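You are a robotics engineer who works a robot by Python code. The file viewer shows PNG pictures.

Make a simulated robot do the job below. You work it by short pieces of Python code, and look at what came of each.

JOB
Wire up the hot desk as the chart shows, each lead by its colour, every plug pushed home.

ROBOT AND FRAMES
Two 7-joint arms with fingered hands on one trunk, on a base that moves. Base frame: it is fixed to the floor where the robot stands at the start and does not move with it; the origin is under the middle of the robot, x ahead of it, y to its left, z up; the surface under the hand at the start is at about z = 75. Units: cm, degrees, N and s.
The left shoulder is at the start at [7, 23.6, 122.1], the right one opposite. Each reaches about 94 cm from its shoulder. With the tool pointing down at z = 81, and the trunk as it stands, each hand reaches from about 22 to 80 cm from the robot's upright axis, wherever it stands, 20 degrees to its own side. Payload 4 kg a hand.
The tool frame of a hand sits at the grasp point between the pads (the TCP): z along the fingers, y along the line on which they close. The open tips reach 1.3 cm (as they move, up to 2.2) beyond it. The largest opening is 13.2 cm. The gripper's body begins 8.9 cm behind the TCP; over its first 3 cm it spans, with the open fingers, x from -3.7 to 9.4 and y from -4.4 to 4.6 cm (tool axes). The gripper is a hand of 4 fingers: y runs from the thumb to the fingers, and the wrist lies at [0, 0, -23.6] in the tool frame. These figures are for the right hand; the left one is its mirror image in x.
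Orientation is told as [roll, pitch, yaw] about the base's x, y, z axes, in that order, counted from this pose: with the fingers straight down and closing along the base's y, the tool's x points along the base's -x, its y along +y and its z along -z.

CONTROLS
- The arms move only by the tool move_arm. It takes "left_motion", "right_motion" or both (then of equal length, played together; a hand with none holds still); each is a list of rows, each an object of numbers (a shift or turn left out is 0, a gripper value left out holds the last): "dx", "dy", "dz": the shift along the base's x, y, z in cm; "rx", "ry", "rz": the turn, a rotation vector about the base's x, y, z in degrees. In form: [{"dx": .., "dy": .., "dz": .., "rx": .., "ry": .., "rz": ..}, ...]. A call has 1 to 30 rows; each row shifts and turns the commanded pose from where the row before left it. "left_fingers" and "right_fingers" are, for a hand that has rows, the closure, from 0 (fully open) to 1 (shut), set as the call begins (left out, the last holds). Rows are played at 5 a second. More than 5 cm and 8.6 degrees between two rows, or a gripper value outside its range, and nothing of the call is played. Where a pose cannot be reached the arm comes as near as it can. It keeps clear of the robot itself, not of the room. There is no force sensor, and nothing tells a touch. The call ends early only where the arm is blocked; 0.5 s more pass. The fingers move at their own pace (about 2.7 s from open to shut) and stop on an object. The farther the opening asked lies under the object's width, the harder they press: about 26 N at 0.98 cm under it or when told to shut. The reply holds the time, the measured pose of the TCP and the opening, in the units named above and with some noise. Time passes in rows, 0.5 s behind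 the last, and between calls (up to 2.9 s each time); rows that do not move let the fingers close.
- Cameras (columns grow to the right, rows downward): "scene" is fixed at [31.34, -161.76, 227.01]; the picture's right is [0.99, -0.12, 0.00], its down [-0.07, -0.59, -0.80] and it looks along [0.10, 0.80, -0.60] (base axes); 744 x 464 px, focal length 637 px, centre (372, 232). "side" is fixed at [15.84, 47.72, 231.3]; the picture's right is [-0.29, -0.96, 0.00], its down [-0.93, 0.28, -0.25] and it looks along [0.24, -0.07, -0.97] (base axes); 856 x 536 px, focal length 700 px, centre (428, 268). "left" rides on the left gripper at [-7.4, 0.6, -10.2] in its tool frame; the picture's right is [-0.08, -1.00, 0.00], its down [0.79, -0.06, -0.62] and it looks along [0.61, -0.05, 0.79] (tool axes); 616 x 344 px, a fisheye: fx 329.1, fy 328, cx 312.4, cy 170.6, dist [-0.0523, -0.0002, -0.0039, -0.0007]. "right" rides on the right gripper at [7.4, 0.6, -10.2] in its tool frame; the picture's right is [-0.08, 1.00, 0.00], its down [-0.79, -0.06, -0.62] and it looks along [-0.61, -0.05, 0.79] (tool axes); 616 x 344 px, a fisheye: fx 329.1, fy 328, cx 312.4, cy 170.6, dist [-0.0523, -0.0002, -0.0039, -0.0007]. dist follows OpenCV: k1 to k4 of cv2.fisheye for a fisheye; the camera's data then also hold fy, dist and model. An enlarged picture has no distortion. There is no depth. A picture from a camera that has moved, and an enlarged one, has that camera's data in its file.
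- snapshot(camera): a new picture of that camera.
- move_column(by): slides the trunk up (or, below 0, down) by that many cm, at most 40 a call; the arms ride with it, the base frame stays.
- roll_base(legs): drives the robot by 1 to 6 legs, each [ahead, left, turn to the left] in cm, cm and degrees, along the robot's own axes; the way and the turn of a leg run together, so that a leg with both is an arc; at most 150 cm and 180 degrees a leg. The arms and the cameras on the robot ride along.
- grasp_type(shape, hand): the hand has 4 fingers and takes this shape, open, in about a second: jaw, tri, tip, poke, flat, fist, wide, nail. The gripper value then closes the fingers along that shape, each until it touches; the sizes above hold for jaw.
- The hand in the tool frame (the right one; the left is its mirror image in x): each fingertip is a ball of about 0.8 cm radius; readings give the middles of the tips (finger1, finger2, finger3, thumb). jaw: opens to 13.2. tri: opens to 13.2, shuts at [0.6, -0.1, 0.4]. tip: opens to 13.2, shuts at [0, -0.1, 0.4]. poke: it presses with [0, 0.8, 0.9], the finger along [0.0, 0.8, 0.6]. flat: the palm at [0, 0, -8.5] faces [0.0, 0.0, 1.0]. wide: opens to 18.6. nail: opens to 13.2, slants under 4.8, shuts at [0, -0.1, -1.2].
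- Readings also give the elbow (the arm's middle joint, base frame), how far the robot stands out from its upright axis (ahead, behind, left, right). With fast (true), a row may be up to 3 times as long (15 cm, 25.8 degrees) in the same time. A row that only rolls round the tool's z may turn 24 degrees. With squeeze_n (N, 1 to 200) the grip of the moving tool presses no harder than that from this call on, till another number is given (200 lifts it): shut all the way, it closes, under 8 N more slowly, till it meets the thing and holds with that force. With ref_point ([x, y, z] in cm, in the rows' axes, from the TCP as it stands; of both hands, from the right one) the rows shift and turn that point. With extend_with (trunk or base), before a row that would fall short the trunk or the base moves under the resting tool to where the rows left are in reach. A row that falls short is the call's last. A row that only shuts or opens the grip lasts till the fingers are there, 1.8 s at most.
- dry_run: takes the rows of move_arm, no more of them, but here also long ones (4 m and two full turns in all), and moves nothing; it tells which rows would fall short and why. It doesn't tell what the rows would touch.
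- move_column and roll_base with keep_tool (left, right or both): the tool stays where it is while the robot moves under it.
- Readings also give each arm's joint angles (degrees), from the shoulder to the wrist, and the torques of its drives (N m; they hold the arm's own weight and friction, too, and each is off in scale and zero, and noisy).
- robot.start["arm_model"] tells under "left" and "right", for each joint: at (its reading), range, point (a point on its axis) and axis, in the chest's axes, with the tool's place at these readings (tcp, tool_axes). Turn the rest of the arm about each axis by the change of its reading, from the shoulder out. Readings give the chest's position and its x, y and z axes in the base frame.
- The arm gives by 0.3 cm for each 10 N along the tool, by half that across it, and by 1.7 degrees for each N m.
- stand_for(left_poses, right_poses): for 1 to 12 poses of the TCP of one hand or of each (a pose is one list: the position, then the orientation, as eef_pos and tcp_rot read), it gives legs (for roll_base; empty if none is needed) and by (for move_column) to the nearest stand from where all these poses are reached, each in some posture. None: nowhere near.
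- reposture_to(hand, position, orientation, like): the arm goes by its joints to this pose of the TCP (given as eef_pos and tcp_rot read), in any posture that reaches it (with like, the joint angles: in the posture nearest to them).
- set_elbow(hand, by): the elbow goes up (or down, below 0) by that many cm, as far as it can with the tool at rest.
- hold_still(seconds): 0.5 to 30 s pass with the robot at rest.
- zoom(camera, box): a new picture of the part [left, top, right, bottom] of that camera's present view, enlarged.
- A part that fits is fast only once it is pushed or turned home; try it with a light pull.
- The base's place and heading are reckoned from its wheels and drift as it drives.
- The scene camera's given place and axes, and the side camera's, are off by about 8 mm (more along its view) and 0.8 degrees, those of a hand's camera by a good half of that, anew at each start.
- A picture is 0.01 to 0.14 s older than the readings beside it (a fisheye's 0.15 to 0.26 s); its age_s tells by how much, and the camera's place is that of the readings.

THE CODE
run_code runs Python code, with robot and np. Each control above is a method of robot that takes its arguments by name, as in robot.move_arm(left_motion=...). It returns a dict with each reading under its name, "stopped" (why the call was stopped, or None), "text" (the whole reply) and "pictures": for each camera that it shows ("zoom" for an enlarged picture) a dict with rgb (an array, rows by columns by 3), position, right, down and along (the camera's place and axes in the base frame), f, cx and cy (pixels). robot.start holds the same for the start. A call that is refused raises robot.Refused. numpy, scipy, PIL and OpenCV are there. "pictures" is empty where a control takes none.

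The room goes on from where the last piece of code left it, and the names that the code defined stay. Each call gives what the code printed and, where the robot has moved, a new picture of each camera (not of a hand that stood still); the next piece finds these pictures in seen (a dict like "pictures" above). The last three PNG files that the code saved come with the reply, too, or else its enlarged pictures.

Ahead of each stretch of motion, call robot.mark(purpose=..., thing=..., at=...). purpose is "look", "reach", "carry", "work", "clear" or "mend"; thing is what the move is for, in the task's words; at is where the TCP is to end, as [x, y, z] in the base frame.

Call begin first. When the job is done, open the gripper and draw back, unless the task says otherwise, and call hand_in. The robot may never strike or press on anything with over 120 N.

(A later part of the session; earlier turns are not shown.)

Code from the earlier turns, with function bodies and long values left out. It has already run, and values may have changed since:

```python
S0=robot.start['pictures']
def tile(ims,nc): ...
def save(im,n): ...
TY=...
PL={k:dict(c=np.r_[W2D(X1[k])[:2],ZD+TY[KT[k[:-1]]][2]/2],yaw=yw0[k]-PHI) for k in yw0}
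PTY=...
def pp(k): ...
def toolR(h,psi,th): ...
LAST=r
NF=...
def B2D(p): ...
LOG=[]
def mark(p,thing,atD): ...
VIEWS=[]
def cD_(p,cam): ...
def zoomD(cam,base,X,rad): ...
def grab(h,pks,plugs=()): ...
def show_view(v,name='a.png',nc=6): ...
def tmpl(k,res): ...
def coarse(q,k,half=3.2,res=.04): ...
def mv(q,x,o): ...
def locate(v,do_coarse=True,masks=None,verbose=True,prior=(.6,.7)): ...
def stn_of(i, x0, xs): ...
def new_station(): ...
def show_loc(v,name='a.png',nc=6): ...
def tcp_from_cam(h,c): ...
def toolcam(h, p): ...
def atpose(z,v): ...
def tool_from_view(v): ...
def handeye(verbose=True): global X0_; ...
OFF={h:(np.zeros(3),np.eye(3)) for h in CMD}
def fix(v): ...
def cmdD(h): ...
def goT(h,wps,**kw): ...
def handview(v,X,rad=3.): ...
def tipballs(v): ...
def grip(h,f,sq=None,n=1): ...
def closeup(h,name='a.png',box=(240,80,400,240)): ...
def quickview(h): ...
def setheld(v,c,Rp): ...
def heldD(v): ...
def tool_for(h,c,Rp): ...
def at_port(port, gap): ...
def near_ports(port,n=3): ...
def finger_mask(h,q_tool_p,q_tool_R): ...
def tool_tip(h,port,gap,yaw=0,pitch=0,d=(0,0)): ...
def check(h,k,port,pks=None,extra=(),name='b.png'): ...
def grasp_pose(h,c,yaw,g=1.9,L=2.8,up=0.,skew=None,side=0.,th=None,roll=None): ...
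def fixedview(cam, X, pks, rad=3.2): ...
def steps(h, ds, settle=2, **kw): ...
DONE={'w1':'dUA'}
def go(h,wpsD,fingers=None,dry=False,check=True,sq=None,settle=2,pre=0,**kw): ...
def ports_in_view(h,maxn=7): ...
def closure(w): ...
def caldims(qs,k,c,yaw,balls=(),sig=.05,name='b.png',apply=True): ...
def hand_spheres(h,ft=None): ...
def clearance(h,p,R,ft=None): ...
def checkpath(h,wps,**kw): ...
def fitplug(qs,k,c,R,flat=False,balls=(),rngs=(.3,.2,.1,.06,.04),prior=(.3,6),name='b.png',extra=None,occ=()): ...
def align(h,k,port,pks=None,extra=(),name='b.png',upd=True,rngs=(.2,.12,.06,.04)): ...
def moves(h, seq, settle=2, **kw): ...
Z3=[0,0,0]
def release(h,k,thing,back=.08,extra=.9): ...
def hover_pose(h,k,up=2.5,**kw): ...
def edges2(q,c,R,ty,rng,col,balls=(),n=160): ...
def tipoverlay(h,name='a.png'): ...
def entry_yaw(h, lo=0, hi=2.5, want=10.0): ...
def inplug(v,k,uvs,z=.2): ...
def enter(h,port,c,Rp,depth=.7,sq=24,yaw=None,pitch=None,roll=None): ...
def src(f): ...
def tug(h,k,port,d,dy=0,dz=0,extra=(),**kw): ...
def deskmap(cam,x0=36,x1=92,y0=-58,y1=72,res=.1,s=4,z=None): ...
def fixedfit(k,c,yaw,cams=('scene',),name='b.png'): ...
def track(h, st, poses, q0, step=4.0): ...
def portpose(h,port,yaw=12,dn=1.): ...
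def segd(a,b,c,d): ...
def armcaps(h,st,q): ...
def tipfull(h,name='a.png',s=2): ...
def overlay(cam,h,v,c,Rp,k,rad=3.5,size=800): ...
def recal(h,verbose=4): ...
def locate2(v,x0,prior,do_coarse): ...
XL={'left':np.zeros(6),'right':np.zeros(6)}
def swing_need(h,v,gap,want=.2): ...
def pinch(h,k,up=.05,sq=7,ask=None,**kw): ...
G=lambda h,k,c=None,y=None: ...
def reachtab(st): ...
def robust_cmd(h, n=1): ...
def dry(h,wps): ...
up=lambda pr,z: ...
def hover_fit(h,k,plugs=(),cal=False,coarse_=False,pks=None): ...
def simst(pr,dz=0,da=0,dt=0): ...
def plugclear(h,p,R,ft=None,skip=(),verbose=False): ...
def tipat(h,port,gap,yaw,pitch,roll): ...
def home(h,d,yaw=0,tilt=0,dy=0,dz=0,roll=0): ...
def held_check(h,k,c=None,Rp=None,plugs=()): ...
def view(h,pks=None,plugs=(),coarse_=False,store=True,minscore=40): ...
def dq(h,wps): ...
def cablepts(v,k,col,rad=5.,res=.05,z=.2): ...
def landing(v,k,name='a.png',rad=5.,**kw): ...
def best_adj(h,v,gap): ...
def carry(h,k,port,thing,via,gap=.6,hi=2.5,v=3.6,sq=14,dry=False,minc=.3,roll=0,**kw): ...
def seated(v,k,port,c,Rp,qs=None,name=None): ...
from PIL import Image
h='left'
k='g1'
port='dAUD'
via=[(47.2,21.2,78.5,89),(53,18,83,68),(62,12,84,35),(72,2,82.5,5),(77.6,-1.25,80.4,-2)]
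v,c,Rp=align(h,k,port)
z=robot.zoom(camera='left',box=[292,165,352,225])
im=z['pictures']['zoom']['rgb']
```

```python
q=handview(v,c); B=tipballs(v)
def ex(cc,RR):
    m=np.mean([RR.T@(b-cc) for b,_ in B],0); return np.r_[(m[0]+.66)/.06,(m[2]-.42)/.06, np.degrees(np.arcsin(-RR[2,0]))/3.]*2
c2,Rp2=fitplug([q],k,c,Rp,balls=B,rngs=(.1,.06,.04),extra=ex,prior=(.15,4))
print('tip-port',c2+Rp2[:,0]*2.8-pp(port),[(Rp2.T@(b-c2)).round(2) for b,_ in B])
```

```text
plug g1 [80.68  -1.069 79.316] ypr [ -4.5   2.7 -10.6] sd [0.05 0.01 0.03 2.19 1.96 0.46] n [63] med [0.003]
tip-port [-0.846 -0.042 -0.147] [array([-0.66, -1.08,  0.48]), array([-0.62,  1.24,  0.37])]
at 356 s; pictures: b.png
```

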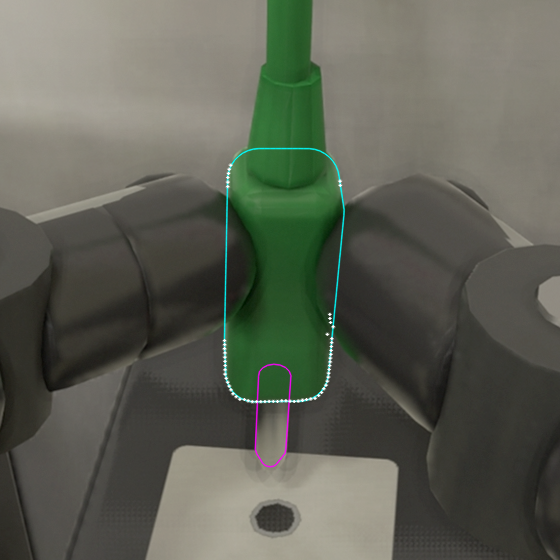

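```python
c,Rp=c2,Rp2; setheld(v,c,Rp)
for yw in (-2,-3,-4):
  for pi in (0,1.5):
    for gap in (-.8,-1.4):
        p,R=tipat(h,port,gap,yw,pi,-10.); print(yw,pi,gap,'clear',round(clearance(h,p,R),2),plugclear(h,p,R), end=' | ')
    print()
print(LAST[h+'_fingertips'])
```

```text
in tool [ 0.611 -0.184  0.894] rel ypr [ 3.3  2.8 -2.3]
-2 0 -0.8 clear 0.54 0.33 | -2 0 -1.4 clear -0.04 0.33 | 
-2 1.5 -0.8 clear 0.46 0.39 | -2 1.5 -1.4 clear -0.1 0.39 | 
-3 0 -0.8 clear 0.67 0.28 | -3 0 -1.4 clear 0.11 0.28 | 
-3 1.5 -0.8 clear 0.58 0.35 | -3 1.5 -1.4 clear 0.03 0.35 | 
-4 0 -0.8 clear 0.79 0.24 | -4 0 -1.4 clear 0.22 0.24 | 
-4 1.5 -0.8 clear 0.71 0.32 | -4 1.5 -1.4 clear 0.15 0.32 | 
[[-2.29, 7.82, 0.29], [0.09, 0.91, 0.29], [2.24, 8.9, -0.1], [-0.03, -1.4, 0.31]]
at 356 s; pictures: none, as the robot has not moved
```

```python
mark('work','green lead, into DOCK AUDIO',tipat(h,port,-1.4,-3,0,-10)[0])
r=enter(h,port,c,Rp,depth=.8,yaw=-2.8,pitch=1.0)
v,c,Rp=align(h,k,port,upd=False); plugclear(h,*tool_from_view(v),verbose=True); gap=NF-(c+Rp[:,0]*1.4)[0]; best_adj(h,v,gap)
```

```text
left t 358.0 D [81.54  -0.92  80.294] meas-cmd(D) [-0.076  0.348  0.068] [-0.01  0.15  0.13] w 1.17 q [67.8, -5.7, -115.7, 58.6, -48.0, -8.9, 55.7] chest z 139.94
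left dev [-0.004  0.027  0.065  0.054 -0.018 -0.009] sd [0.035 0.024 0.036 0.053 0.195 0.046] med 0.1 scores [92, 92, 91] {'dAUD': 29, 'dUA': 14, 'mDC': 27, 'dVID': 22, 'drv': 25}
hand - cmd [-0.127  0.05  -0.015]
plug g1 [82.144 -1.107 79.376] ypr [-2.7  1.  -9.7] sd [0.11 0.02 0.15 2.47 4.01 0.55] n [63] med [0.002]
in tool [ 0.569 -0.133  0.882] rel ypr [ 3.6  2.7 -1.3]
TIP - PORT [ 0.626  0.004 -0.   ]  front-face gap 0.772  hand clearance 0.77
tips in plug [array([-0.62, -1.02,  0.5 ]), array([-0.51,  1.26,  0.49])] [1.58, -0.59]
{'mDC': (1.07, 25), 'dUB': (0.39, 17)}
tilt 0 [(0, -0.08), (1, 0.08), (2, 0.19), (3, 0.31), (4, 0.35), (6, 0.17)]
tilt 2 [(0, -0.0), (1, 0.15), (2, 0.31), (3, 0.45), (4, 0.46), (6, 0.28)]
tilt 4 [(0, 0.07), (1, 0.23), (2, 0.39), (3, 0.55), (4, 0.58), (6, 0.4)]
at 358 s; pictures: scene, left, side, b.png
```

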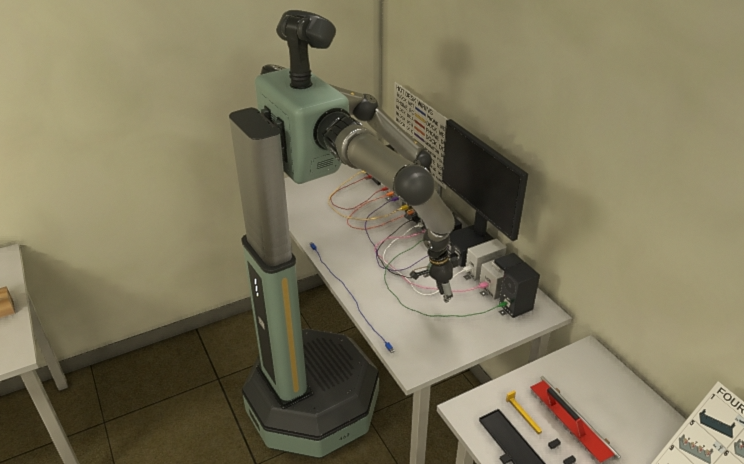

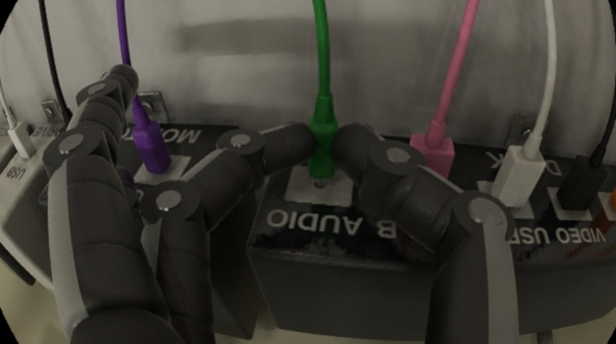

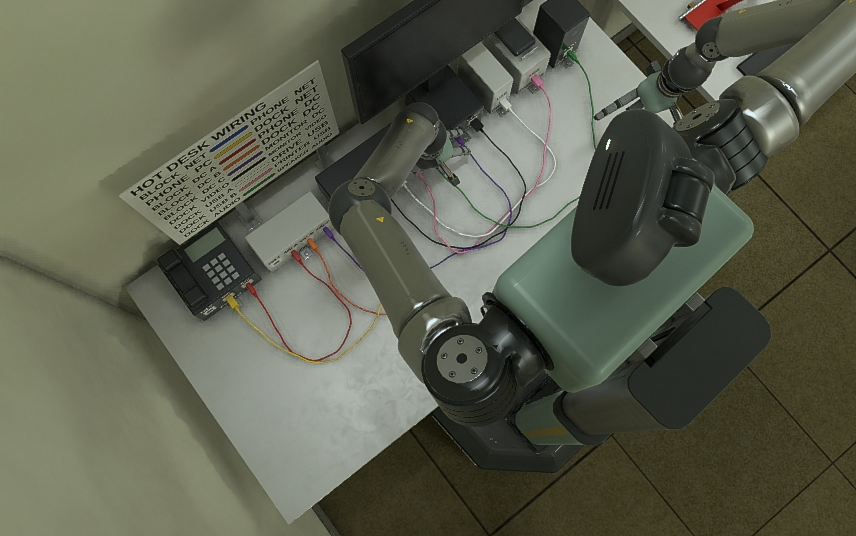

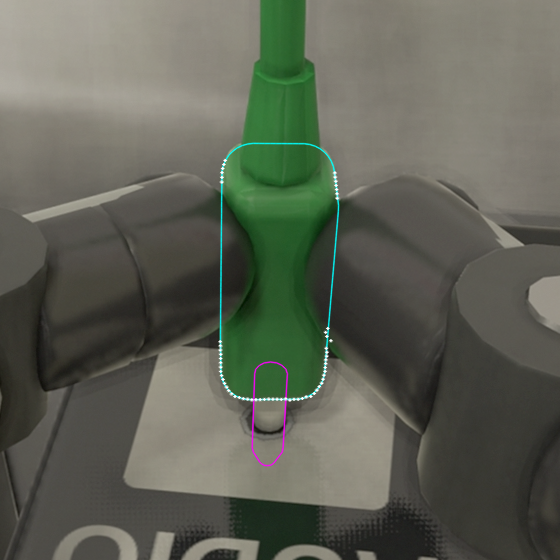

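```python
r=home(h,1.1,yaw=2,dy=-.22,dz=.02)
v,c,Rp=align(h,k,port,upd=False); plugclear(h,*tool_from_view(v),verbose=True); gap=NF-(c+Rp[:,0]*1.4)[0]
```

```text
left t 359.3 D [82.309 -1.207 80.195] meas-cmd(D) [-0.403  0.279 -0.052] [-0.06  0.47  0.12] w 1.18 q [67.8, -7.0, -116.3, 55.2, -47.9, -6.2, 52.8] chest z 139.87
[[-2.29, 7.82, 0.29], [0.09, 0.91, 0.29], [2.24, 8.9, -0.1], [0.05, -1.37, 0.17]] [34.99, -1.36, 10.48, -2.44, 3.66, -1.57, -0.11]
left dev [-0.055  0.069  0.002  0.109 -0.011  0.086] sd [0.033 0.025 0.032 0.057 0.187 0.048] med 0.1 scores [99, 99, 99] {'dAUD': 22, 'dUB': 12, 'dUA': 21, 'mDC': 32, 'dVID': 24, 'drv': 26}
hand - cmd [-0.481  0.154 -0.106]
plug g1 [82.831 -1.194 79.36 ] ypr [-0.9  0.4 -7.4] sd [0.09 0.02 0.14 2.42 5.86 0.87] n [64] med [0.002]
in tool [ 0.524 -0.167  0.811] rel ypr [7.2 1.3 1.2]
TIP - PORT [1.316 0.008 0.011]  front-face gap 0.083  hand clearance 0.26
tips in plug [array([-0.62, -1.  ,  0.49]), array([-0.37,  1.27,  0.38])] [3.66, -1.57]
{'mDC': (1.06, 6), 'dUB': (0.41, 17)}
at 359 s; pictures: scene, left, side, b.png
```

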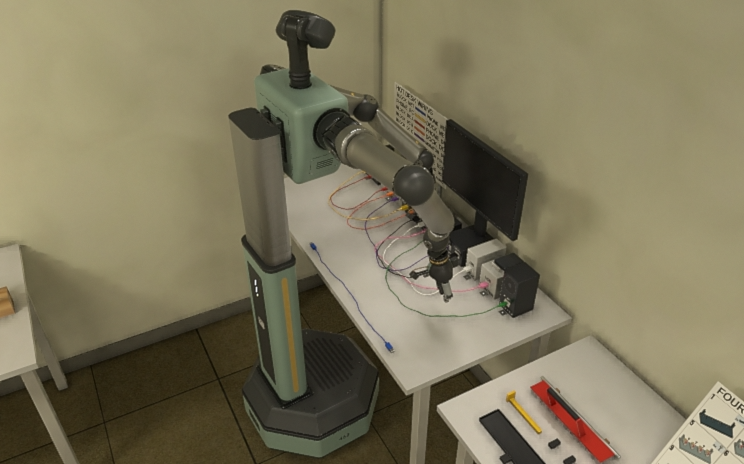

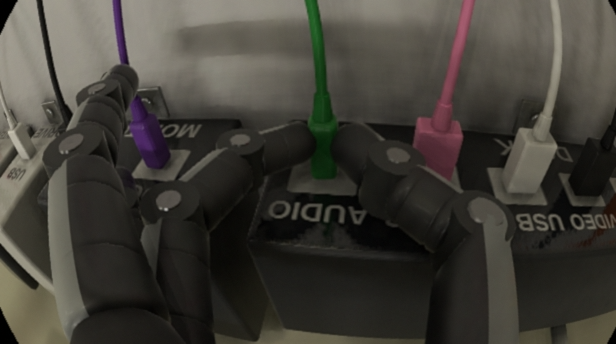

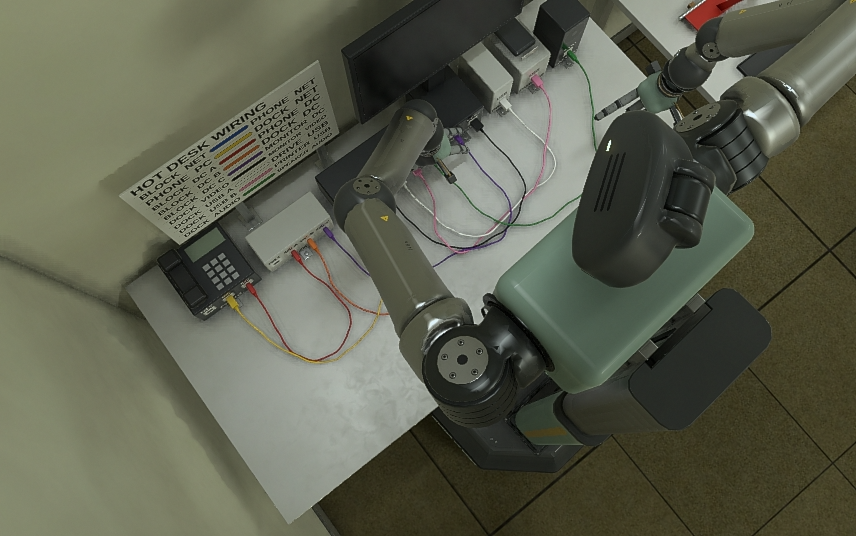

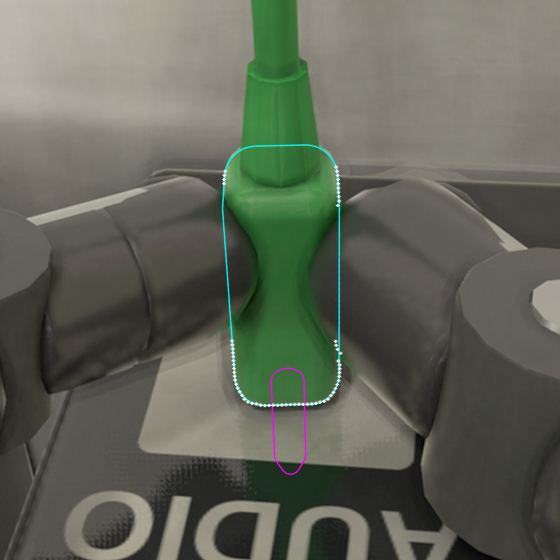

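```python
r=home(h,.5,yaw=0,dy=-.1,dz=.03)
v,c,Rp=align(h,k,port,upd=False); plugclear(h,*tool_from_view(v),verbose=True); gap=seated(v,k,port,c,Rp); defl=-(tool_from_view(v)[0]-cmdD(h)[0])[0]; print(defl)
```

```text
left t 360.2 D [82.439 -1.151 80.195] meas-cmd(D) [-0.773  0.435 -0.082] [ 0.17  0.74 -0.06] w 1.21 q [67.6, -7.8, -116.3, 53.6, -48.2, -5.2, 52.1] chest z 139.8
[[-2.29, 7.82, 0.29], [0.09, 0.91, 0.29], [2.24, 8.9, -0.1], [0.05, -1.37, 0.17]] [41.45, -0.92, 11.66, -4.4, 6.24, -2.63, -0.08]
left dev [-0.047 -0.061 -0.036 -0.019 -0.008  0.015] sd [0.033 0.026 0.032 0.056 0.184 0.048] med 0.09 scores [99, 99, 99] {'dAUD': 19, 'dUB': 14, 'dUA': 21, 'mDC': 31, 'dVID': 24, 'drv': 26}
hand - cmd [-0.9    0.198 -0.105]
plug g1 [82.843 -1.232 79.395] ypr [-0.   1.4 -6.5] sd [0.08 0.02 0.12 2.36 4.27 0.61] n [65] med [0.002]
in tool [ 0.457 -0.174  0.796] rel ypr [8.3 1.9 1.9]
TIP - PORT [ 1.328  0.011 -0.001]  front-face gap 0.071  hand clearance 0.2
tips in plug [array([-0.58, -1.  ,  0.49]), array([-0.28,  1.26,  0.36])] [6.24, -2.63]
{'mDC': (1.09, 6), 'dUB': (0.48, 17)}
plug g1 [82.877 -1.239 79.361] ypr [-0.2  1.3 -7. ] sd [0.06 0.02 0.13 1.75 5.33 0.76] n [64] med [0.004]
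seated gap 0.053
0.900136784703804
at 360 s; pictures: scene, side, b.png
```

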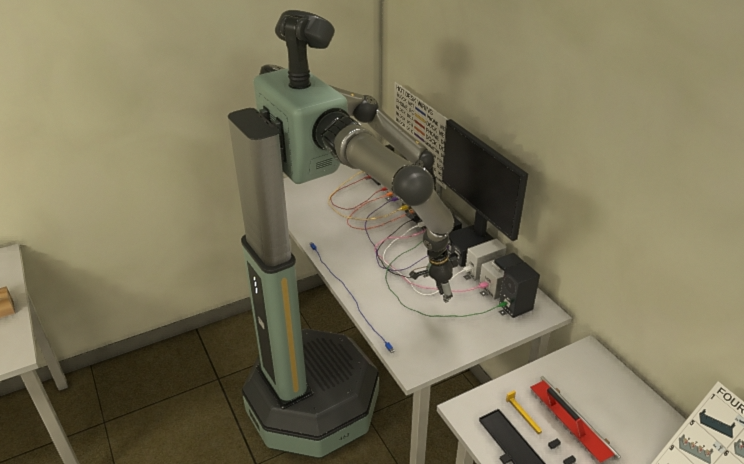

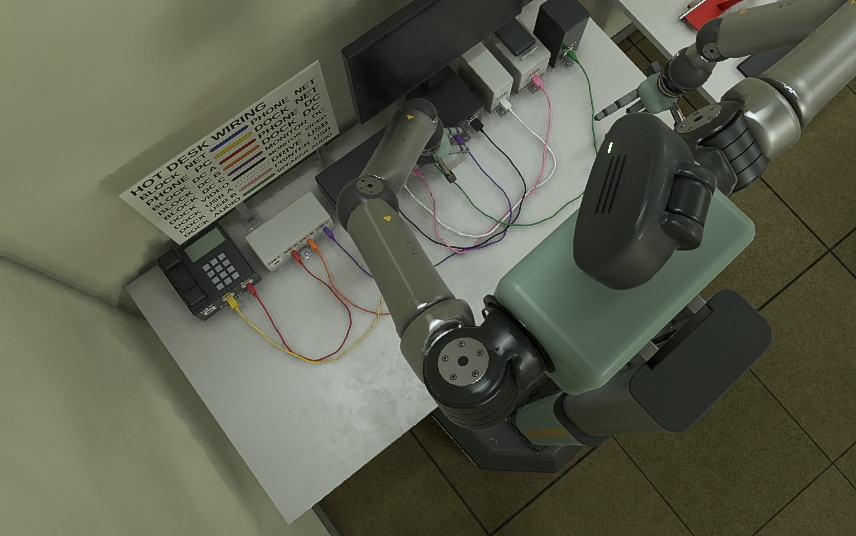

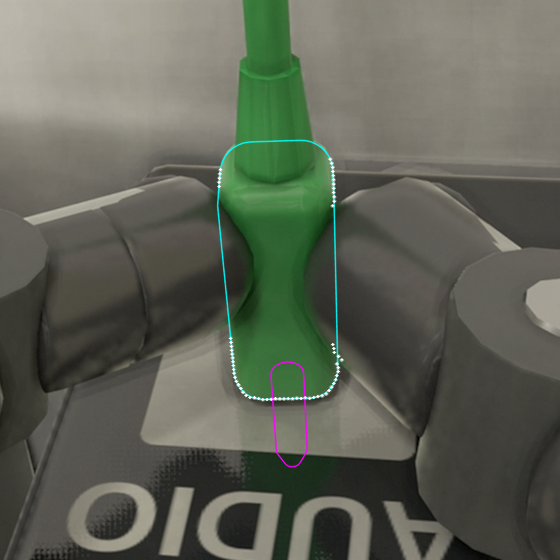

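```python
gap,pull=tug(h,k,port,defl+.28,dy=+.2); print(gap,pull)
```

```text
left t 361.3 D [82.331 -1.259 80.255] meas-cmd(D) [ 0.3    0.127 -0.022] [-0.21  0.08  0.2 ] w 1.2 q [68.8, -6.6, -117.6, 57.4, -47.0, -6.5, 54.8] chest z 139.85
[[-2.29, 7.82, 0.29], [0.09, 0.91, 0.29], [2.24, 8.9, -0.1], [0.05, -1.37, 0.17]] [28.24, -2.89, 9.7, -0.03, 1.17, -0.09, -0.11]
left dev [ 0.172  0.161 -0.242 -0.272  0.026 -0.441] sd [0.06  0.035 0.055 0.115 0.219 0.118] med 0.15 scores [62, 62, 61] {'dAUD': 15, 'dUB': 8, 'dUA': 10, 'mDC': 32, 'drv': 26}
hand - cmd [ 0.424 -0.118 -0.288]
plug g1 [83.088 -1.384 79.184] ypr [-0.9  1.  -7.1] sd [0.09 0.03 0.16 2.61 7.26 1.33] n [62] med [0.003]
in tool [ 0.548 -0.167  0.844] rel ypr [7.7 2.2 1.9]
TIP - PORT [ 1.573 -0.181 -0.192]  front-face gap -0.174  hand clearance 0.09
tips in plug [array([-0.66, -0.98,  0.52]), array([-0.39,  1.28,  0.39])] [1.17, -0.09]
-0.1735869673073438 0.42430041289608766
at 361 s; pictures: scene, side, c.png
```

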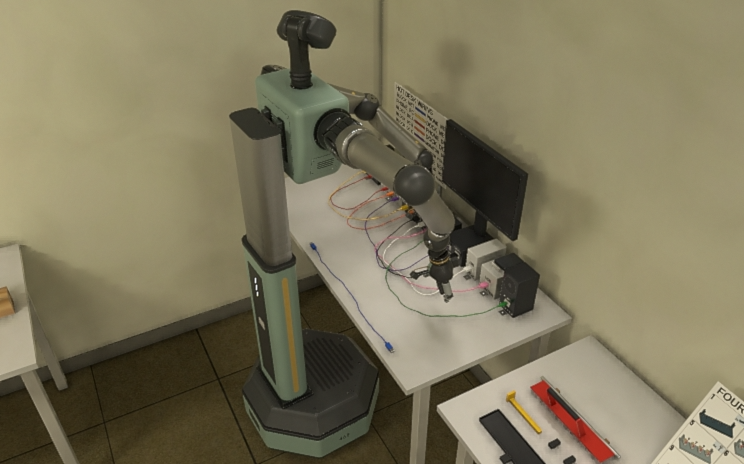

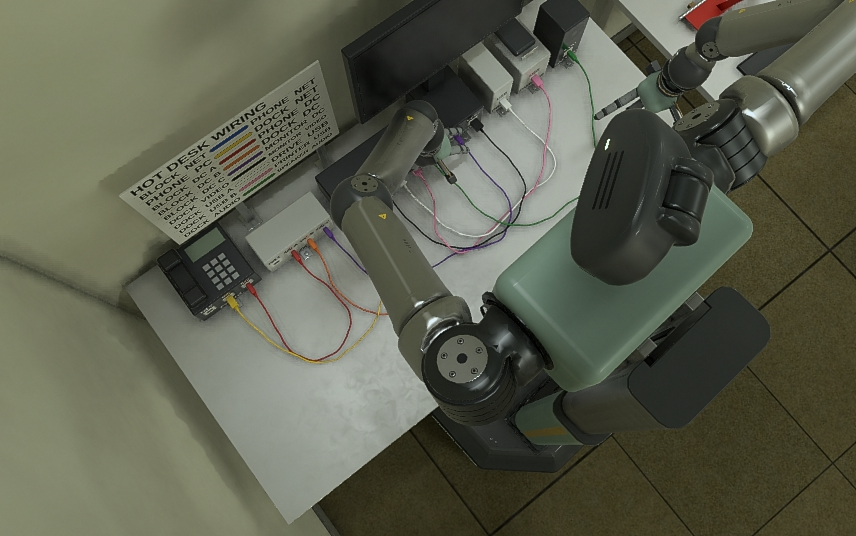

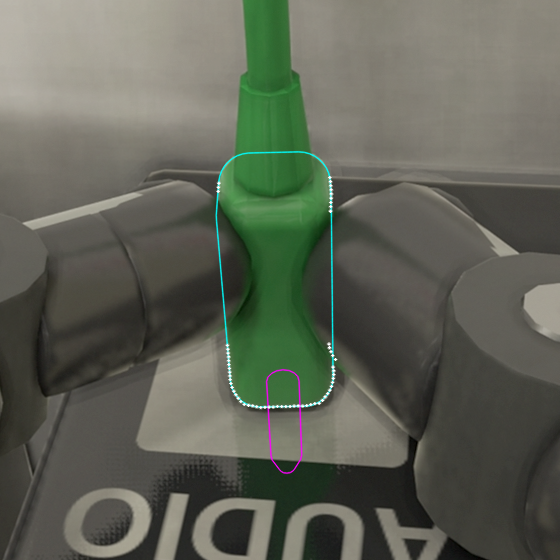

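```python
XL[h]=np.zeros(6)
v,c,Rp=align(h,k,port,upd=False,pks=['dAUD','dUA','mDC','dVID','drv']); gap=seated(v,k,port,c,Rp)
try:
    print(len(LOG))
except Exception as e: print(e)
```

```text
left dev [-0.111  0.205 -0.003  0.144 -0.022  0.042] sd [0.036 0.027 0.035 0.058 0.201 0.05 ] med 0.08 scores [93, 93] {'dAUD': 16, 'dUA': 21, 'mDC': 31, 'dVID': 22, 'drv': 26}
hand - cmd [ 0.163  0.053 -0.054]
plug g1 [82.834 -1.202 79.422] ypr [-0.5  1.9 -6.6] sd [0.09 0.02 0.13 2.41 4.75 0.7 ] n [64] med [0.002]
in tool [ 0.555 -0.167  0.84 ] rel ypr [7.7 3.2 2. ]
TIP - PORT [1.318 0.017 0.   ]  front-face gap 0.081  hand clearance 0.34
tips in plug [array([-0.68, -0.98,  0.51]), array([-0.4 ,  1.28,  0.38])] [1.17, -0.09]
plug g1 [82.881 -1.213 79.381] ypr [-1.2  2.1 -9.2] sd [0.06 0.02 0.15 1.85 6.04 0.87] n [63] med [0.005]
seated gap 0.05
193
at 361 s; pictures: b.png
```

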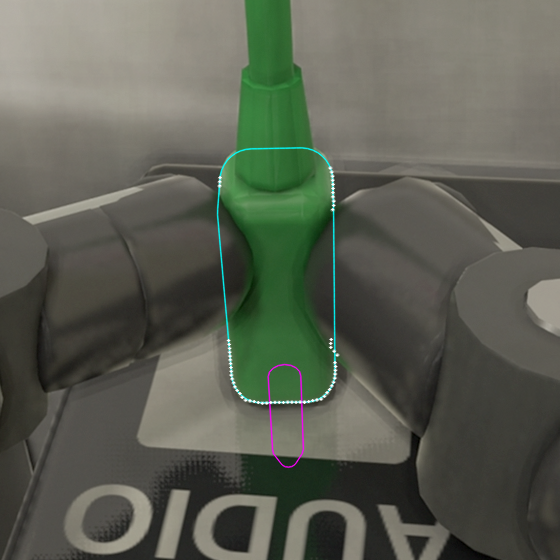

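```python
for e in LOG[-62:]:
    hh='left' 
    print(e['clock'], B2D(np.array(e['left_eef_pos'])).round(2), e['left_grip_width'], e['left_joint torques'][3:6], e['left_joint angles'][4:7],'|', B2D(np.array(e['right_eef_pos'])).round(2), e['right_joint torques'][3:6])
```

```text
248.0 [71.47 63.35 79.03] 2.35 [-0.42, 0.13, -0.15] [-49.4, -7.5, 74.5] | [ 49.95 -27.86  86.03] [4.38, -0.2, -0.26]
249.1 [71.09 63.4  76.72] 2.41 [-0.79, 0.35, 0.31] [-47.0, -6.3, 73.1] | [ 50.01 -28.    86.03] [4.43, -0.17, -0.07]
250.6 [71.04 63.39 76.68] 1.23 [0.11, 1.17, 0.34] [-47.2, -6.3, 73.1] | [ 50.04 -27.98  86.04] [4.92, 0.01, -0.21]
251.1 [71.04 63.39 76.67] 1.23 [-0.3, 1.11, 0.26] [-47.1, -6.3, 73.1] | [ 50.04 -27.98  86.04] [4.48, -0.08, -0.17]
256.0 [80.45 32.86 80.17] 1.02 [1.21, 0.36, 0.02] [-52.5, -17.6, 21.8] | [ 50.03 -28.02  86.03] [4.55, -0.06, -0.17]
257.7 [81.69 32.68 80.12] 1.05 [0.36, 2.31, -0.41] [-53.4, -16.4, 22.1] | [ 50.   -28.03  86.03] [4.57, -0.17, -0.11]
259.3 [82.48 32.58 80.2 ] 1.02 [-0.15, 7.11, -1.28] [-53.8, -14.7, 19.5] | [ 50.09 -27.87  86.  ] [4.4, -0.18, -0.11]
260.4 [82.23 32.65 80.2 ] 1.01 [1.83, 0.07, 0.55] [-52.9, -16.3, 20.2] | [ 50.06 -27.91  85.9 ] [4.58, 0.03, -0.26]
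261.8 [82.19 32.35 80.05] 1.69 [0.9, 0.28, -0.03] [-52.9, -16.1, 20.0] | [ 50.03 -27.94  85.88] [4.63, -0.06, -0.17]
264.7 [57.83 36.64 78.76] 2.61 [2.71, 0.2, -0.07] [-46.2, -42.6, 78.8] | [ 50.04 -27.9   85.89] [4.73, -0.05, -0.19]
265.9 [57.98 36.77 76.71] 2.61 [2.5, 0.15, 0.07] [-42.2, -42.0, 76.6] | [ 50.02 -27.92  85.89] [4.11, 0.0, -0.17]
267.2 [57.87 36.77 76.72] 1.48 [2.68, 0.13, -0.1] [-42.1, -41.9, 76.5] | [ 50.04 -27.9   85.89] [4.79, 0.04, -0.21]
267.7 [57.88 36.78 76.73] 1.43 [2.33, 0.08, -0.11] [-42.1, -41.9, 76.4] | [ 50.03 -27.91  85.89] [4.67, -0.06, -0.15]
271.0 [80.56 54.67 80.43] 1.28 [-1.03, 0.37, -0.01] [-47.6, 2.0, -2.1] | [ 50.02 -27.87  85.91] [4.27, -0.18, -0.08]
272.9 [81.83 54.43 80.25] 1.27 [-1.4, 2.13, -0.05] [-49.3, 3.9, -1.8] | [ 50.01 -27.89  85.9 ] [4.55, -0.15, -0.16]
274.8 [82.56 54.6  80.24] 1.28 [-1.25, 8.34, -0.3] [-50.7, 6.6, -4.5] | [ 50.03 -28.    86.08] [4.43, -0.09, -0.17]
276.5 [82.28 54.52 80.22] 1.28 [-0.56, -0.85, 0.38] [-49.4, 4.9, -3.9] | [ 50.12 -27.85  86.01] [4.75, 0.02, -0.17]
278.2 [82.3  54.25 80.24] 2.22 [-0.94, 0.17, 0.1] [-49.5, 4.8, -3.9] | [ 50.1  -27.86  86.01] [4.62, -0.06, -0.15]
283.2 [49.42  4.95 79.14] 2.36 [3.22, -0.07, -0.09] [-77.5, -46.2, 170.0] | [ 50.02 -27.96  85.94] [4.45, -0.09, -0.19]
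284.5 [49.53  5.34 76.61] 2.47 [2.53, 0.62, -0.05] [-70.5, -46.0, 163.4] | [ 50.01 -27.96  85.94] [4.44, -0.12, -0.07]
285.2 [49.56  5.3  76.63] 1.34 [1.34, 0.61, -0.72] [-70.6, -45.8, 163.4] | [ 49.98 -27.96  85.93] [4.43, -0.16, -0.07]
285.7 [49.4   5.23 76.69] 1.16 [1.33, 0.46, -0.76] [-70.4, -45.8, 163.4] | [ 50.   -27.97  85.93] [4.88, -0.19, -0.16]
290.9 [80.68 49.52 80.21] 1.0 [-1.02, 0.22, -0.08] [-42.8, 4.2, 10.9] | [ 50.06 -27.89  86.04] [4.26, -0.12, -0.12]
292.5 [81.91 49.42 80.24] 0.99 [-1.02, 2.23, -0.22] [-42.5, 4.0, 13.2] | [ 50.05 -27.89  86.03] [4.43, -0.14, -0.14]
294.2 [82.17 49.48 79.92] 1.04 [-2.51, 9.21, -1.22] [-38.3, 0.1, 11.8] | [ 49.95 -27.89  86.06] [4.74, -0.04, -0.16]
295.2 [82.39 49.29 80.2 ] 1.04 [-1.28, 3.11, 0.14] [-39.0, 0.4, 11.9] | [ 49.94 -27.92  86.12] [4.66, 0.02, -0.25]
296.1 [82.55 49.35 80.16] 1.04 [-2.23, 5.61, -0.49] [-39.4, 1.0, 11.9] | [ 49.89 -27.94  86.11] [4.55, -0.12, -0.14]
297.2 [82.49 49.15 80.21] 1.04 [-0.2, -0.42, 0.5] [-38.4, -0.4, 11.8] | [ 50.1  -27.94  86.06] [4.75, 0.03, -0.24]
299.5 [82.21 49.14 80.33] 1.85 [-0.94, 0.46, -0.09] [-38.5, -0.5, 11.8] | [ 50.07 -27.95  86.05] [4.63, -0.07, -0.17]
304.6 [49.99 11.43 79.09] 2.27 [3.0, 0.25, 0.14] [-51.5, -34.5, -39.0] | [ 49.99 -28.07  86.04] [4.42, -0.1, -0.19]
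305.7 [50.   11.24 76.89] 2.32 [2.36, 0.22, 0.07] [-48.4, -34.8, -41.7] | [ 50.   -28.08  86.05] [4.15, 0.02, -0.15]
307.0 [49.98 11.19 76.7 ] 1.15 [2.9, -0.2, 0.25] [-48.3, -34.8, -41.8] | [ 50.   -28.08  86.04] [4.41, -0.05, -0.19]
307.5 [49.96 11.2  76.7 ] 1.13 [2.79, -0.16, 0.13] [-48.3, -34.8, -41.8] | [ 50.   -28.08  86.04] [4.52, -0.06, -0.16]
312.3 [80.3  37.08 80.52] 0.99 [0.48, 0.67, 0.06] [-42.8, -6.4, 18.5] | [ 49.96 -28.    86.08] [4.43, -0.18, -0.11]
314.2 [81.78 37.27 80.29] 0.98 [-0.21, 2.84, -0.34] [-44.3, -4.0, 19.0] | [ 49.96 -28.    86.07] [4.57, -0.07, -0.22]
315.7 [82.48 37.2  80.27] 1.03 [-1.69, 8.06, -1.2] [-45.3, -1.4, 16.0] | [ 49.99 -27.89  85.95] [4.33, -0.16, -0.12]
317.0 [82.22 37.26 80.18] 1.02 [1.1, 0.84, 0.58] [-44.1, -3.0, 16.3] | [ 50.09 -27.88  86.02] [4.35, -0.01, -0.2]
318.5 [82.34 37.25 80.37] 1.72 [0.19, 0.45, 0.1] [-44.2, -2.7, 16.0] | [ 50.07 -27.92  86.  ] [4.61, -0.07, -0.2]
321.5 [58.18 36.29 87.16] 2.22 [2.73, -0.23, 0.0] [-63.5, -39.6, 109.3] | [ 50.06 -27.92  85.99] [4.85, -0.01, -0.21]
326.5 [58.23 36.18 87.03] 2.22 [2.31, -0.08, -0.14] [-64.0, -39.4, 109.7] | [ 46.09 -14.8   78.95] [6.74, 0.0, -0.28]
327.7 [58.18 36.18 87.04] 2.22 [2.18, 0.01, -0.05] [-64.0, -39.4, 109.6] | [ 46.09 -14.88  76.62] [4.85, 0.15, 0.78]
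328.4 [58.16 36.25 87.18] 2.22 [2.05, -0.07, -0.04] [-64.0, -39.4, 109.6] | [ 45.98 -14.86  76.78] [3.87, 0.73, 0.57]
328.9 [58.21 36.25 87.16] 2.22 [2.91, -0.2, -0.07] [-64.0, -39.3, 109.6] | [ 46.1  -14.92  76.62] [4.1, 0.66, 0.36]
334.5 [58.23 36.21 87.14] 2.22 [2.42, -0.09, -0.09] [-64.3, -39.4, 110.0] | [ 80.35 -44.62  80.26] [-0.42, 0.43, -0.01]
336.6 [58.19 36.2  87.12] 2.22 [2.54, -0.09, -0.11] [-64.3, -39.4, 109.9] | [ 81.34 -44.69  80.4 ] [0.12, 1.83, 0.08]
338.2 [58.2  36.19 87.12] 2.22 [2.82, -0.08, -0.16] [-64.3, -39.4, 109.9] | [ 82.19 -44.69  80.37] [1.34, 3.15, 0.48]
339.2 [58.07 36.23 87.3 ] 2.22 [2.31, -0.11, -0.01] [-64.3, -39.2, 109.8] | [ 82.45 -44.58  80.31] [0.5, 5.91, 0.25]
339.9 [58.05 36.23 87.32] 2.22 [2.2, -0.1, -0.13] [-64.3, -39.3, 109.8] | [ 82.48 -44.58  80.31] [0.67, 6.84, 0.17]
341.0 [58.17 36.14 87.1 ] 2.22 [2.97, -0.03, -0.2] [-64.3, -39.5, 110.0] | [ 82.3  -44.53  80.46] [1.09, 0.64, 0.75]
342.7 [58.15 36.16 87.08] 2.22 [2.56, -0.1, -0.09] [-64.3, -39.5, 109.9] | [ 82.24 -44.54  80.44] [-0.38, 0.56, 0.01]
345.1 [58.15 36.16 87.08] 2.22 [2.64, -0.07, -0.13] [-64.3, -39.4, 109.9] | [ 59.83 -41.81  91.45] [0.37, 0.25, -0.04]
347.3 [47.33 21.04 79.21] 2.22 [3.91, -0.1, -0.07] [-75.0, -57.6, 169.2] | [ 59.87 -41.83  91.42] [0.79, 0.31, -0.09]
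348.4 [46.82 21.07 76.69] 2.27 [3.19, 0.43, -0.02] [-63.1, -58.2, 158.3] | [ 59.87 -41.83  91.41] [0.76, 0.4, -0.15]
349.5 [47.1  20.95 76.6 ] 1.53 [3.35, -0.03, -0.12] [-63.2, -57.9, 158.3] | [ 59.86 -41.84  91.43] [0.72, 0.39, -0.1]
350.2 [47.04 20.92 76.59] 1.35 [3.16, 0.67, -0.1] [-63.4, -57.8, 158.4] | [ 59.85 -41.82  91.42] [0.6, 0.2, -0.07]
350.9 [47.08 20.95 76.6 ] 1.41 [2.8, 0.78, -0.18] [-63.5, -57.8, 158.4] | [ 59.86 -41.83  91.42] [1.03, 0.29, -0.11]
351.4 [47.08 20.95 76.6 ] 1.41 [2.65, 0.83, -0.13] [-63.5, -57.8, 158.4] | [ 59.85 -41.83  91.42] [0.76, 0.29, -0.11]
356.1 [80.03 -1.01 80.29] 1.22 [0.04, 0.64, -0.05] [-49.0, -8.4, 56.1] | [ 59.87 -41.84  91.43] [0.6, 0.35, -0.04]
358.0 [81.54 -0.92 80.29] 1.17 [-0.42, 1.58, -0.59] [-48.0, -8.9, 55.7] | [ 59.86 -41.84  91.42] [1.07, 0.36, -0.11]
359.3 [82.31 -1.21 80.19] 1.18 [-2.44, 3.66, -1.57] [-47.9, -6.2, 52.8] | [ 59.83 -41.81  91.44] [1.19, 0.34, -0.08]
360.2 [82.44 -1.15 80.19] 1.21 [-4.4, 6.24, -2.63] [-48.2, -5.2, 52.1] | [ 59.82 -41.75  91.44] [0.58, 0.21, -0.04]
361.3 [82.33 -1.26 80.25] 1.2 [-0.03, 1.17, -0.09] [-47.0, -6.5, 54.8] | [ 59.98 -41.73  91.5 ] [1.3, 0.41, -0.21]
at 361 s; pictures: none, as the robot has not moved
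```

```python
r=moves(h,[([-.22,0,0],Z3)])
v,c,Rp=align(h,k,port,upd=False,pks=['dAUD','dUA','mDC','dVID','drv']); gap=seated(v,k,port,c,Rp); pull=(tool_from_view(v)[0]-cmdD(h)[0])[0]; print(pull)
```

```text
left t 362.0 D [82.292 -1.222 80.255] meas-cmd(D) [ 0.481  0.164 -0.022] [-0.22 -0.02  0.2 ] w 1.16 q [68.8, -6.4, -117.5, 57.8, -46.9, -6.9, 54.9] chest z 139.85
[[-2.29, 7.82, 0.29], [0.09, 0.91, 0.29], [2.24, 8.9, -0.1], [0.05, -1.37, 0.17]] [25.92, -2.74, 8.81, 1.29, 0.16, 0.57, -0.06]
left dev [-0.043  0.063  0.031  0.104 -0.013  0.03 ] sd [0.034 0.027 0.033 0.057 0.189 0.05 ] med 0.08 scores [93, 93, 93] {'dAUD': 21, 'dUA': 19, 'mDC': 30, 'dVID': 22, 'drv': 25}
hand - cmd [ 0.343  0.089 -0.046]
plug g1 [82.81  -1.172 79.435] ypr [-1.3  1.8 -7.5] sd [0.09 0.02 0.14 2.53 5.4  0.81] n [64] med [0.002]
in tool [ 0.569 -0.162  0.84 ] rel ypr [6.9 3.3 1.1]
TIP - PORT [1.294 0.009 0.02 ]  front-face gap 0.105  hand clearance 0.39
tips in plug [array([-0.68, -0.99,  0.49]), array([-0.44,  1.27,  0.39])] [0.16, 0.57]
plug g1 [82.866 -1.188 79.386] ypr [ -2.1   2.3 -10.8] sd [0.05 0.02 0.12 1.87 4.56 0.69] n [62] med [0.005]
seated gap 0.066
0.3433275839779242
at 362 s; pictures: scene, side, b.png
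```

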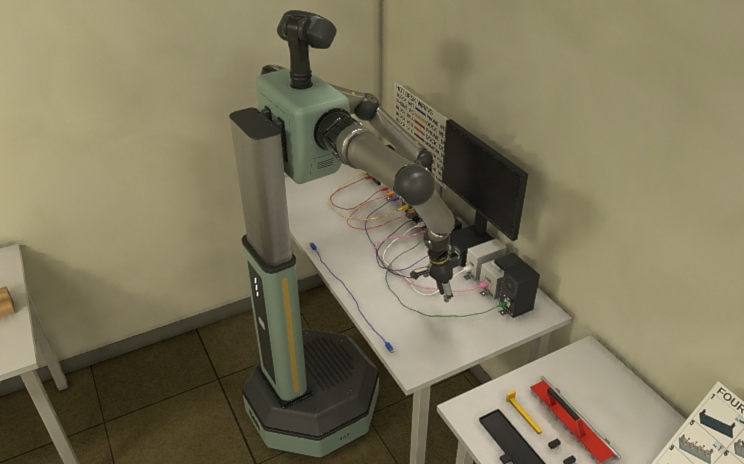

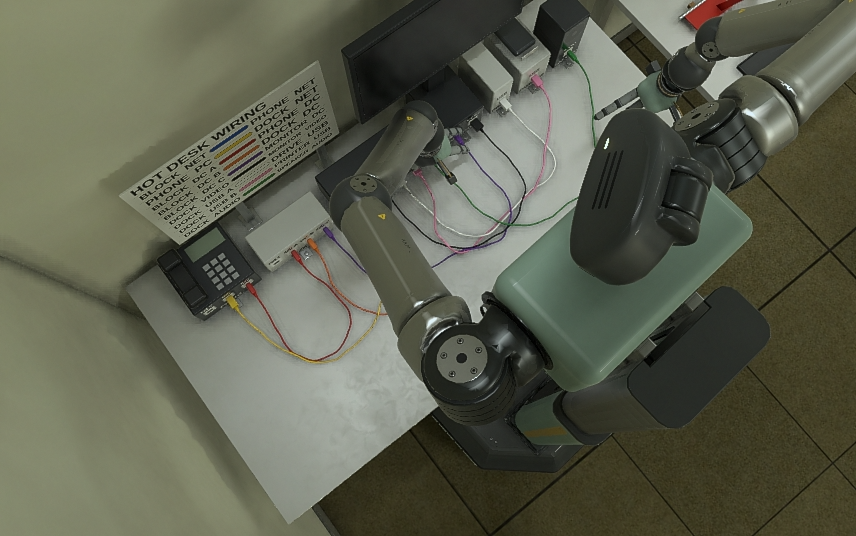

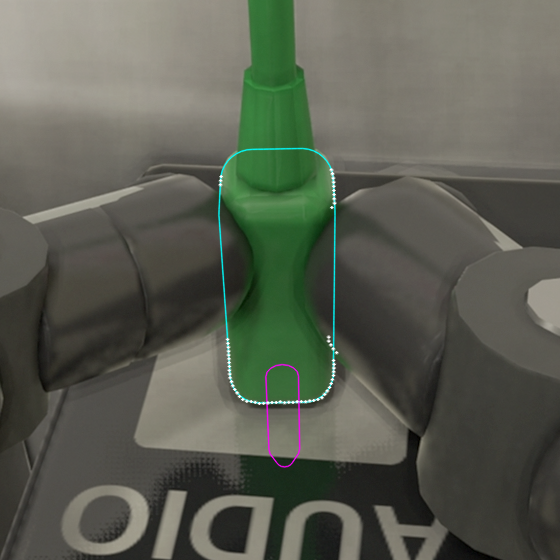

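```python
XL['right']=np.zeros(6)
vr=view('right'); 
c0=pp('spk')-[1.384+.03,0,0]
q=handview(vr,c0)
cc,RR=fitplug([q],'g2',c0,np.eye(3),rngs=(.2,.1,.06,.04),prior=(.15,4),name='c.png'); print('free gap',NF-(cc+RR[:,0]*1.4)[0])
seated(None,'g2','spk',cc,RR,qs=[q],name='a.png')
```

```text
right dev [-0.066 -0.058 -0.21   0.074  0.004  0.006] sd [0.089 0.098 0.119 0.077 0.193 0.113] med 0.15 scores [47, 35] {'spk': 24, 'drv': 14, 'mDC': 26}
plug g2 [ 82.994 -44.697  79.258] ypr [-0.2 -1.1  0.2] sd [0.32 0.05 0.21 1.69 1.29 0.39] n [128] med [0.004]
free gap -0.07952013171704664
plug g2 [ 82.921 -44.687  79.305] ypr [-0.5 -0.9 -0. ] sd [0.02 0.01 0.03 1.07 1.16 0.35] n [127] med [0.004]
seated gap 0.009
at 362 s; pictures: c.png, a.png
```

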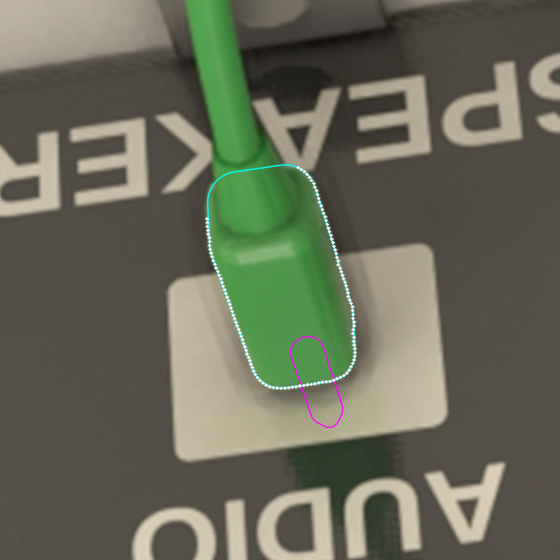

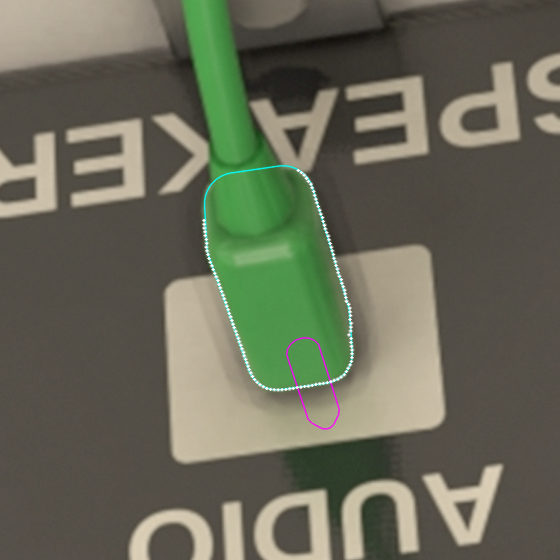

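```python
ims=[]
for kk,po in (('w1','dUA'),('pk1','dUB'),('pu2','mDC'),('bk1','dVID')):
    c0=pp(po)-[TY[PTY[po]][0]/2+.02,0,0]; q=handview(v,c0)
    try:
        seated(v,kk,po,c0,np.eye(3),qs=[q],name='a.png'); ims.append(np.array(Image.open('a.png').convert('RGB')))
    except Exception as e: print(kk,e)
save(tile(ims,2),'a.png')
```

```text
plug w1 [82.873  7.56  79.316] ypr [ 0.2 -0.8 -0.5] sd [0.02 0.02 0.02 0.94 0.63 0.51] n [140] med [0.003]
seated gap 0.041
plug pk1 [82.906  3.153 79.299] ypr [-0.  -1.2  1.9] sd [0.04 0.01 0.04 1.31 1.75 0.58] n [77] med [0.002]
seated gap 0.008
plug pu2 [82.883 -9.427 79.285] ypr [-0.3 -1.5  2.8] sd [0.02 0.03 0.03 2.51 1.08 0.97] n [136] med [0.005]
seated gap 0.044
plug bk1 [82.855 11.95  79.314] ypr [ 0.4 -1.3 -0.3] sd [0.02 0.02 0.02 0.52 0.52 0.63] n [140] med [0.005]
seated gap 0.075
at 362 s; pictures: a.png
```

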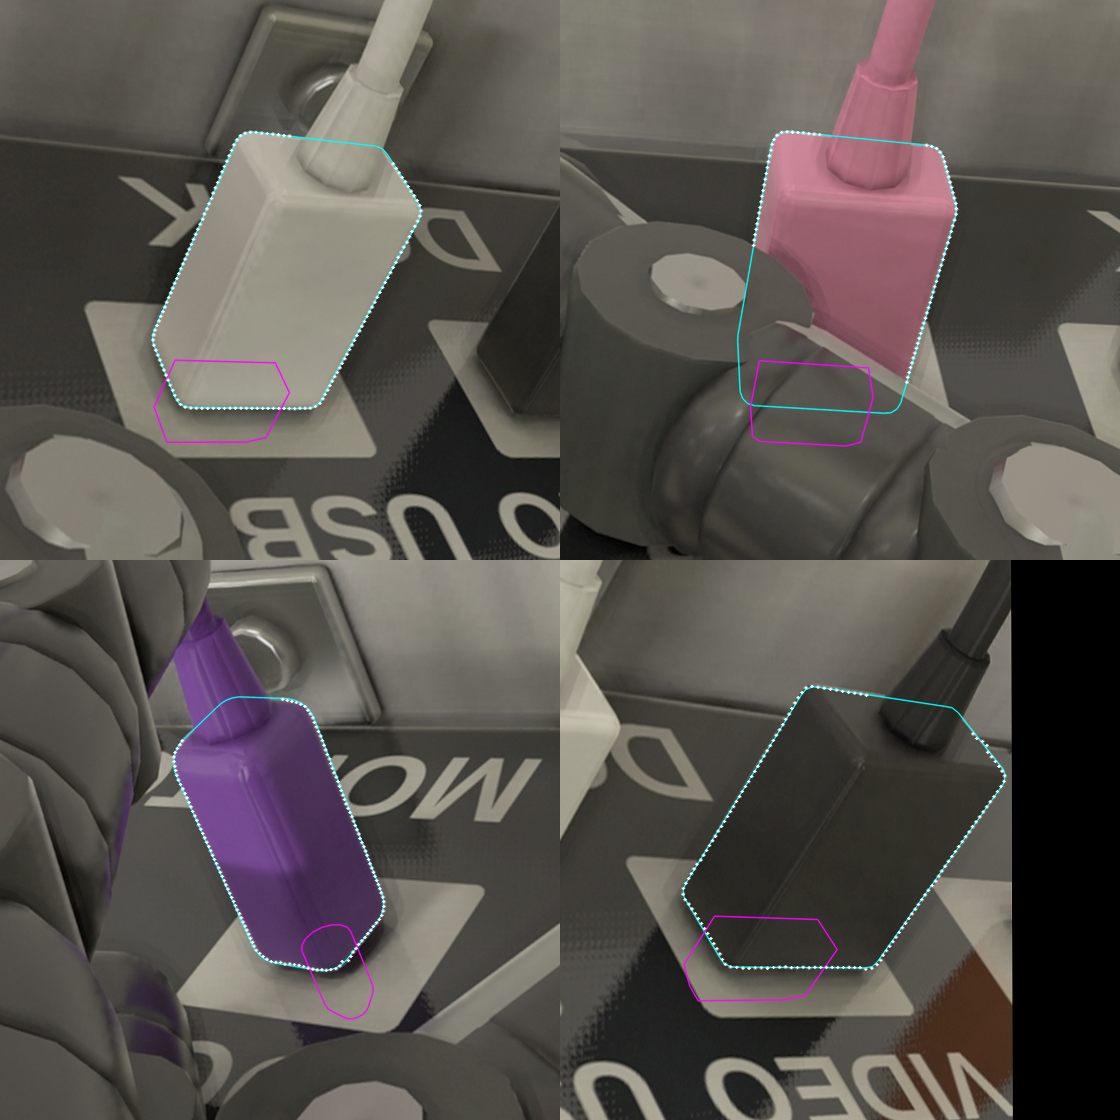

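```python
DONE['g1']='dAUD'
S0['scene']=robot.snapshot(camera='scene')['pictures']['scene']
old=dict(PL['bl1']); a=fixedfit('bl1',PL['bl1']['c'],PL['bl1']['yaw']); print(old,PL['bl1']); b=fixedfit('bl2',PL['bl2']['c'],PL['bl2']['yaw']); save(tile([a,b],2),'a.png')
p,R=cmdD(h)
for sk in (10,15,20):
  for th in (0,3,5,7):
    G2=dict(g=2.1,skew=sk,th=th,roll=1)
    pG,RG=hover_pose(h,'bl1',**G2); pG0,RG0=grasp_pose(h,PL['bl1']['c'],PL['bl1']['yaw'],up=.05,**G2)
    wp=[(p+[-.8,0,2.8],R),(np.array([70,4,86.]),toolR(h,10,5)),(np.array([54,16,84.]),toolR(h,50,5)),(pG+[1.5,0,1.5],RG),(pG,RG),(pG0,RG0)]
    print(sk,th,dq(h,wp))
```

```text
plug bl1 [41.076 19.094 75.786] ypr [89.5  0.  -0. ] sd [0.01 0.02 0.   0.05 0.05 0.66] n [141] med [0.015]
{'c': array([41.091, 19.083, 75.777]), 'yaw': np.float64(89.99502760316173)} {'c': array([41.076, 19.094, 75.786]), 'yaw': 89.4518823440178}
plug bl2 [ 41.078 -40.285  75.787] ypr [-90.  -0.   0.] sd [0.01 0.03 0.   0.05 0.05 0.73] n [110] med [0.011]
10 0 every row is in reach
10 3 every row is in reach
10 5 left hand would fall short: row 4 (row 4: joint 5, 7 at its end (1 is at the shoulder); short by 3.0 cm and 7.0 degrees; another p
10 7 left hand would fall short: row 4, 5 (row 4: joint 5, 7 at its end (1 is at the shoulder); short by 5.0 cm and 12.0 degrees; anoth
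15 0 every row is in reach
15 3 every row is in reach
15 5 left hand would fall short: row 4 (row 4: joint 5, 7 at its end (1 is at the shoulder); short by 1.0 cm and 2.0 degrees; another p
15 7 left hand would fall short: row 4, 5 (row 4: joint 5, 7 at its end (1 is at the shoulder); short by 4.1 cm and 8.0 degrees; anothe
20 0 every row is in reach
20 3 every row is in reach
20 5 every row is in reach
20 7 left hand would fall short: row 4, 5 (row 4: joint 5, 7 at its end (1 is at the shoulder); short by 2.9 cm and 5.0 degrees; anothe
at 362 s; pictures: scene, side, b.png, a.png
```

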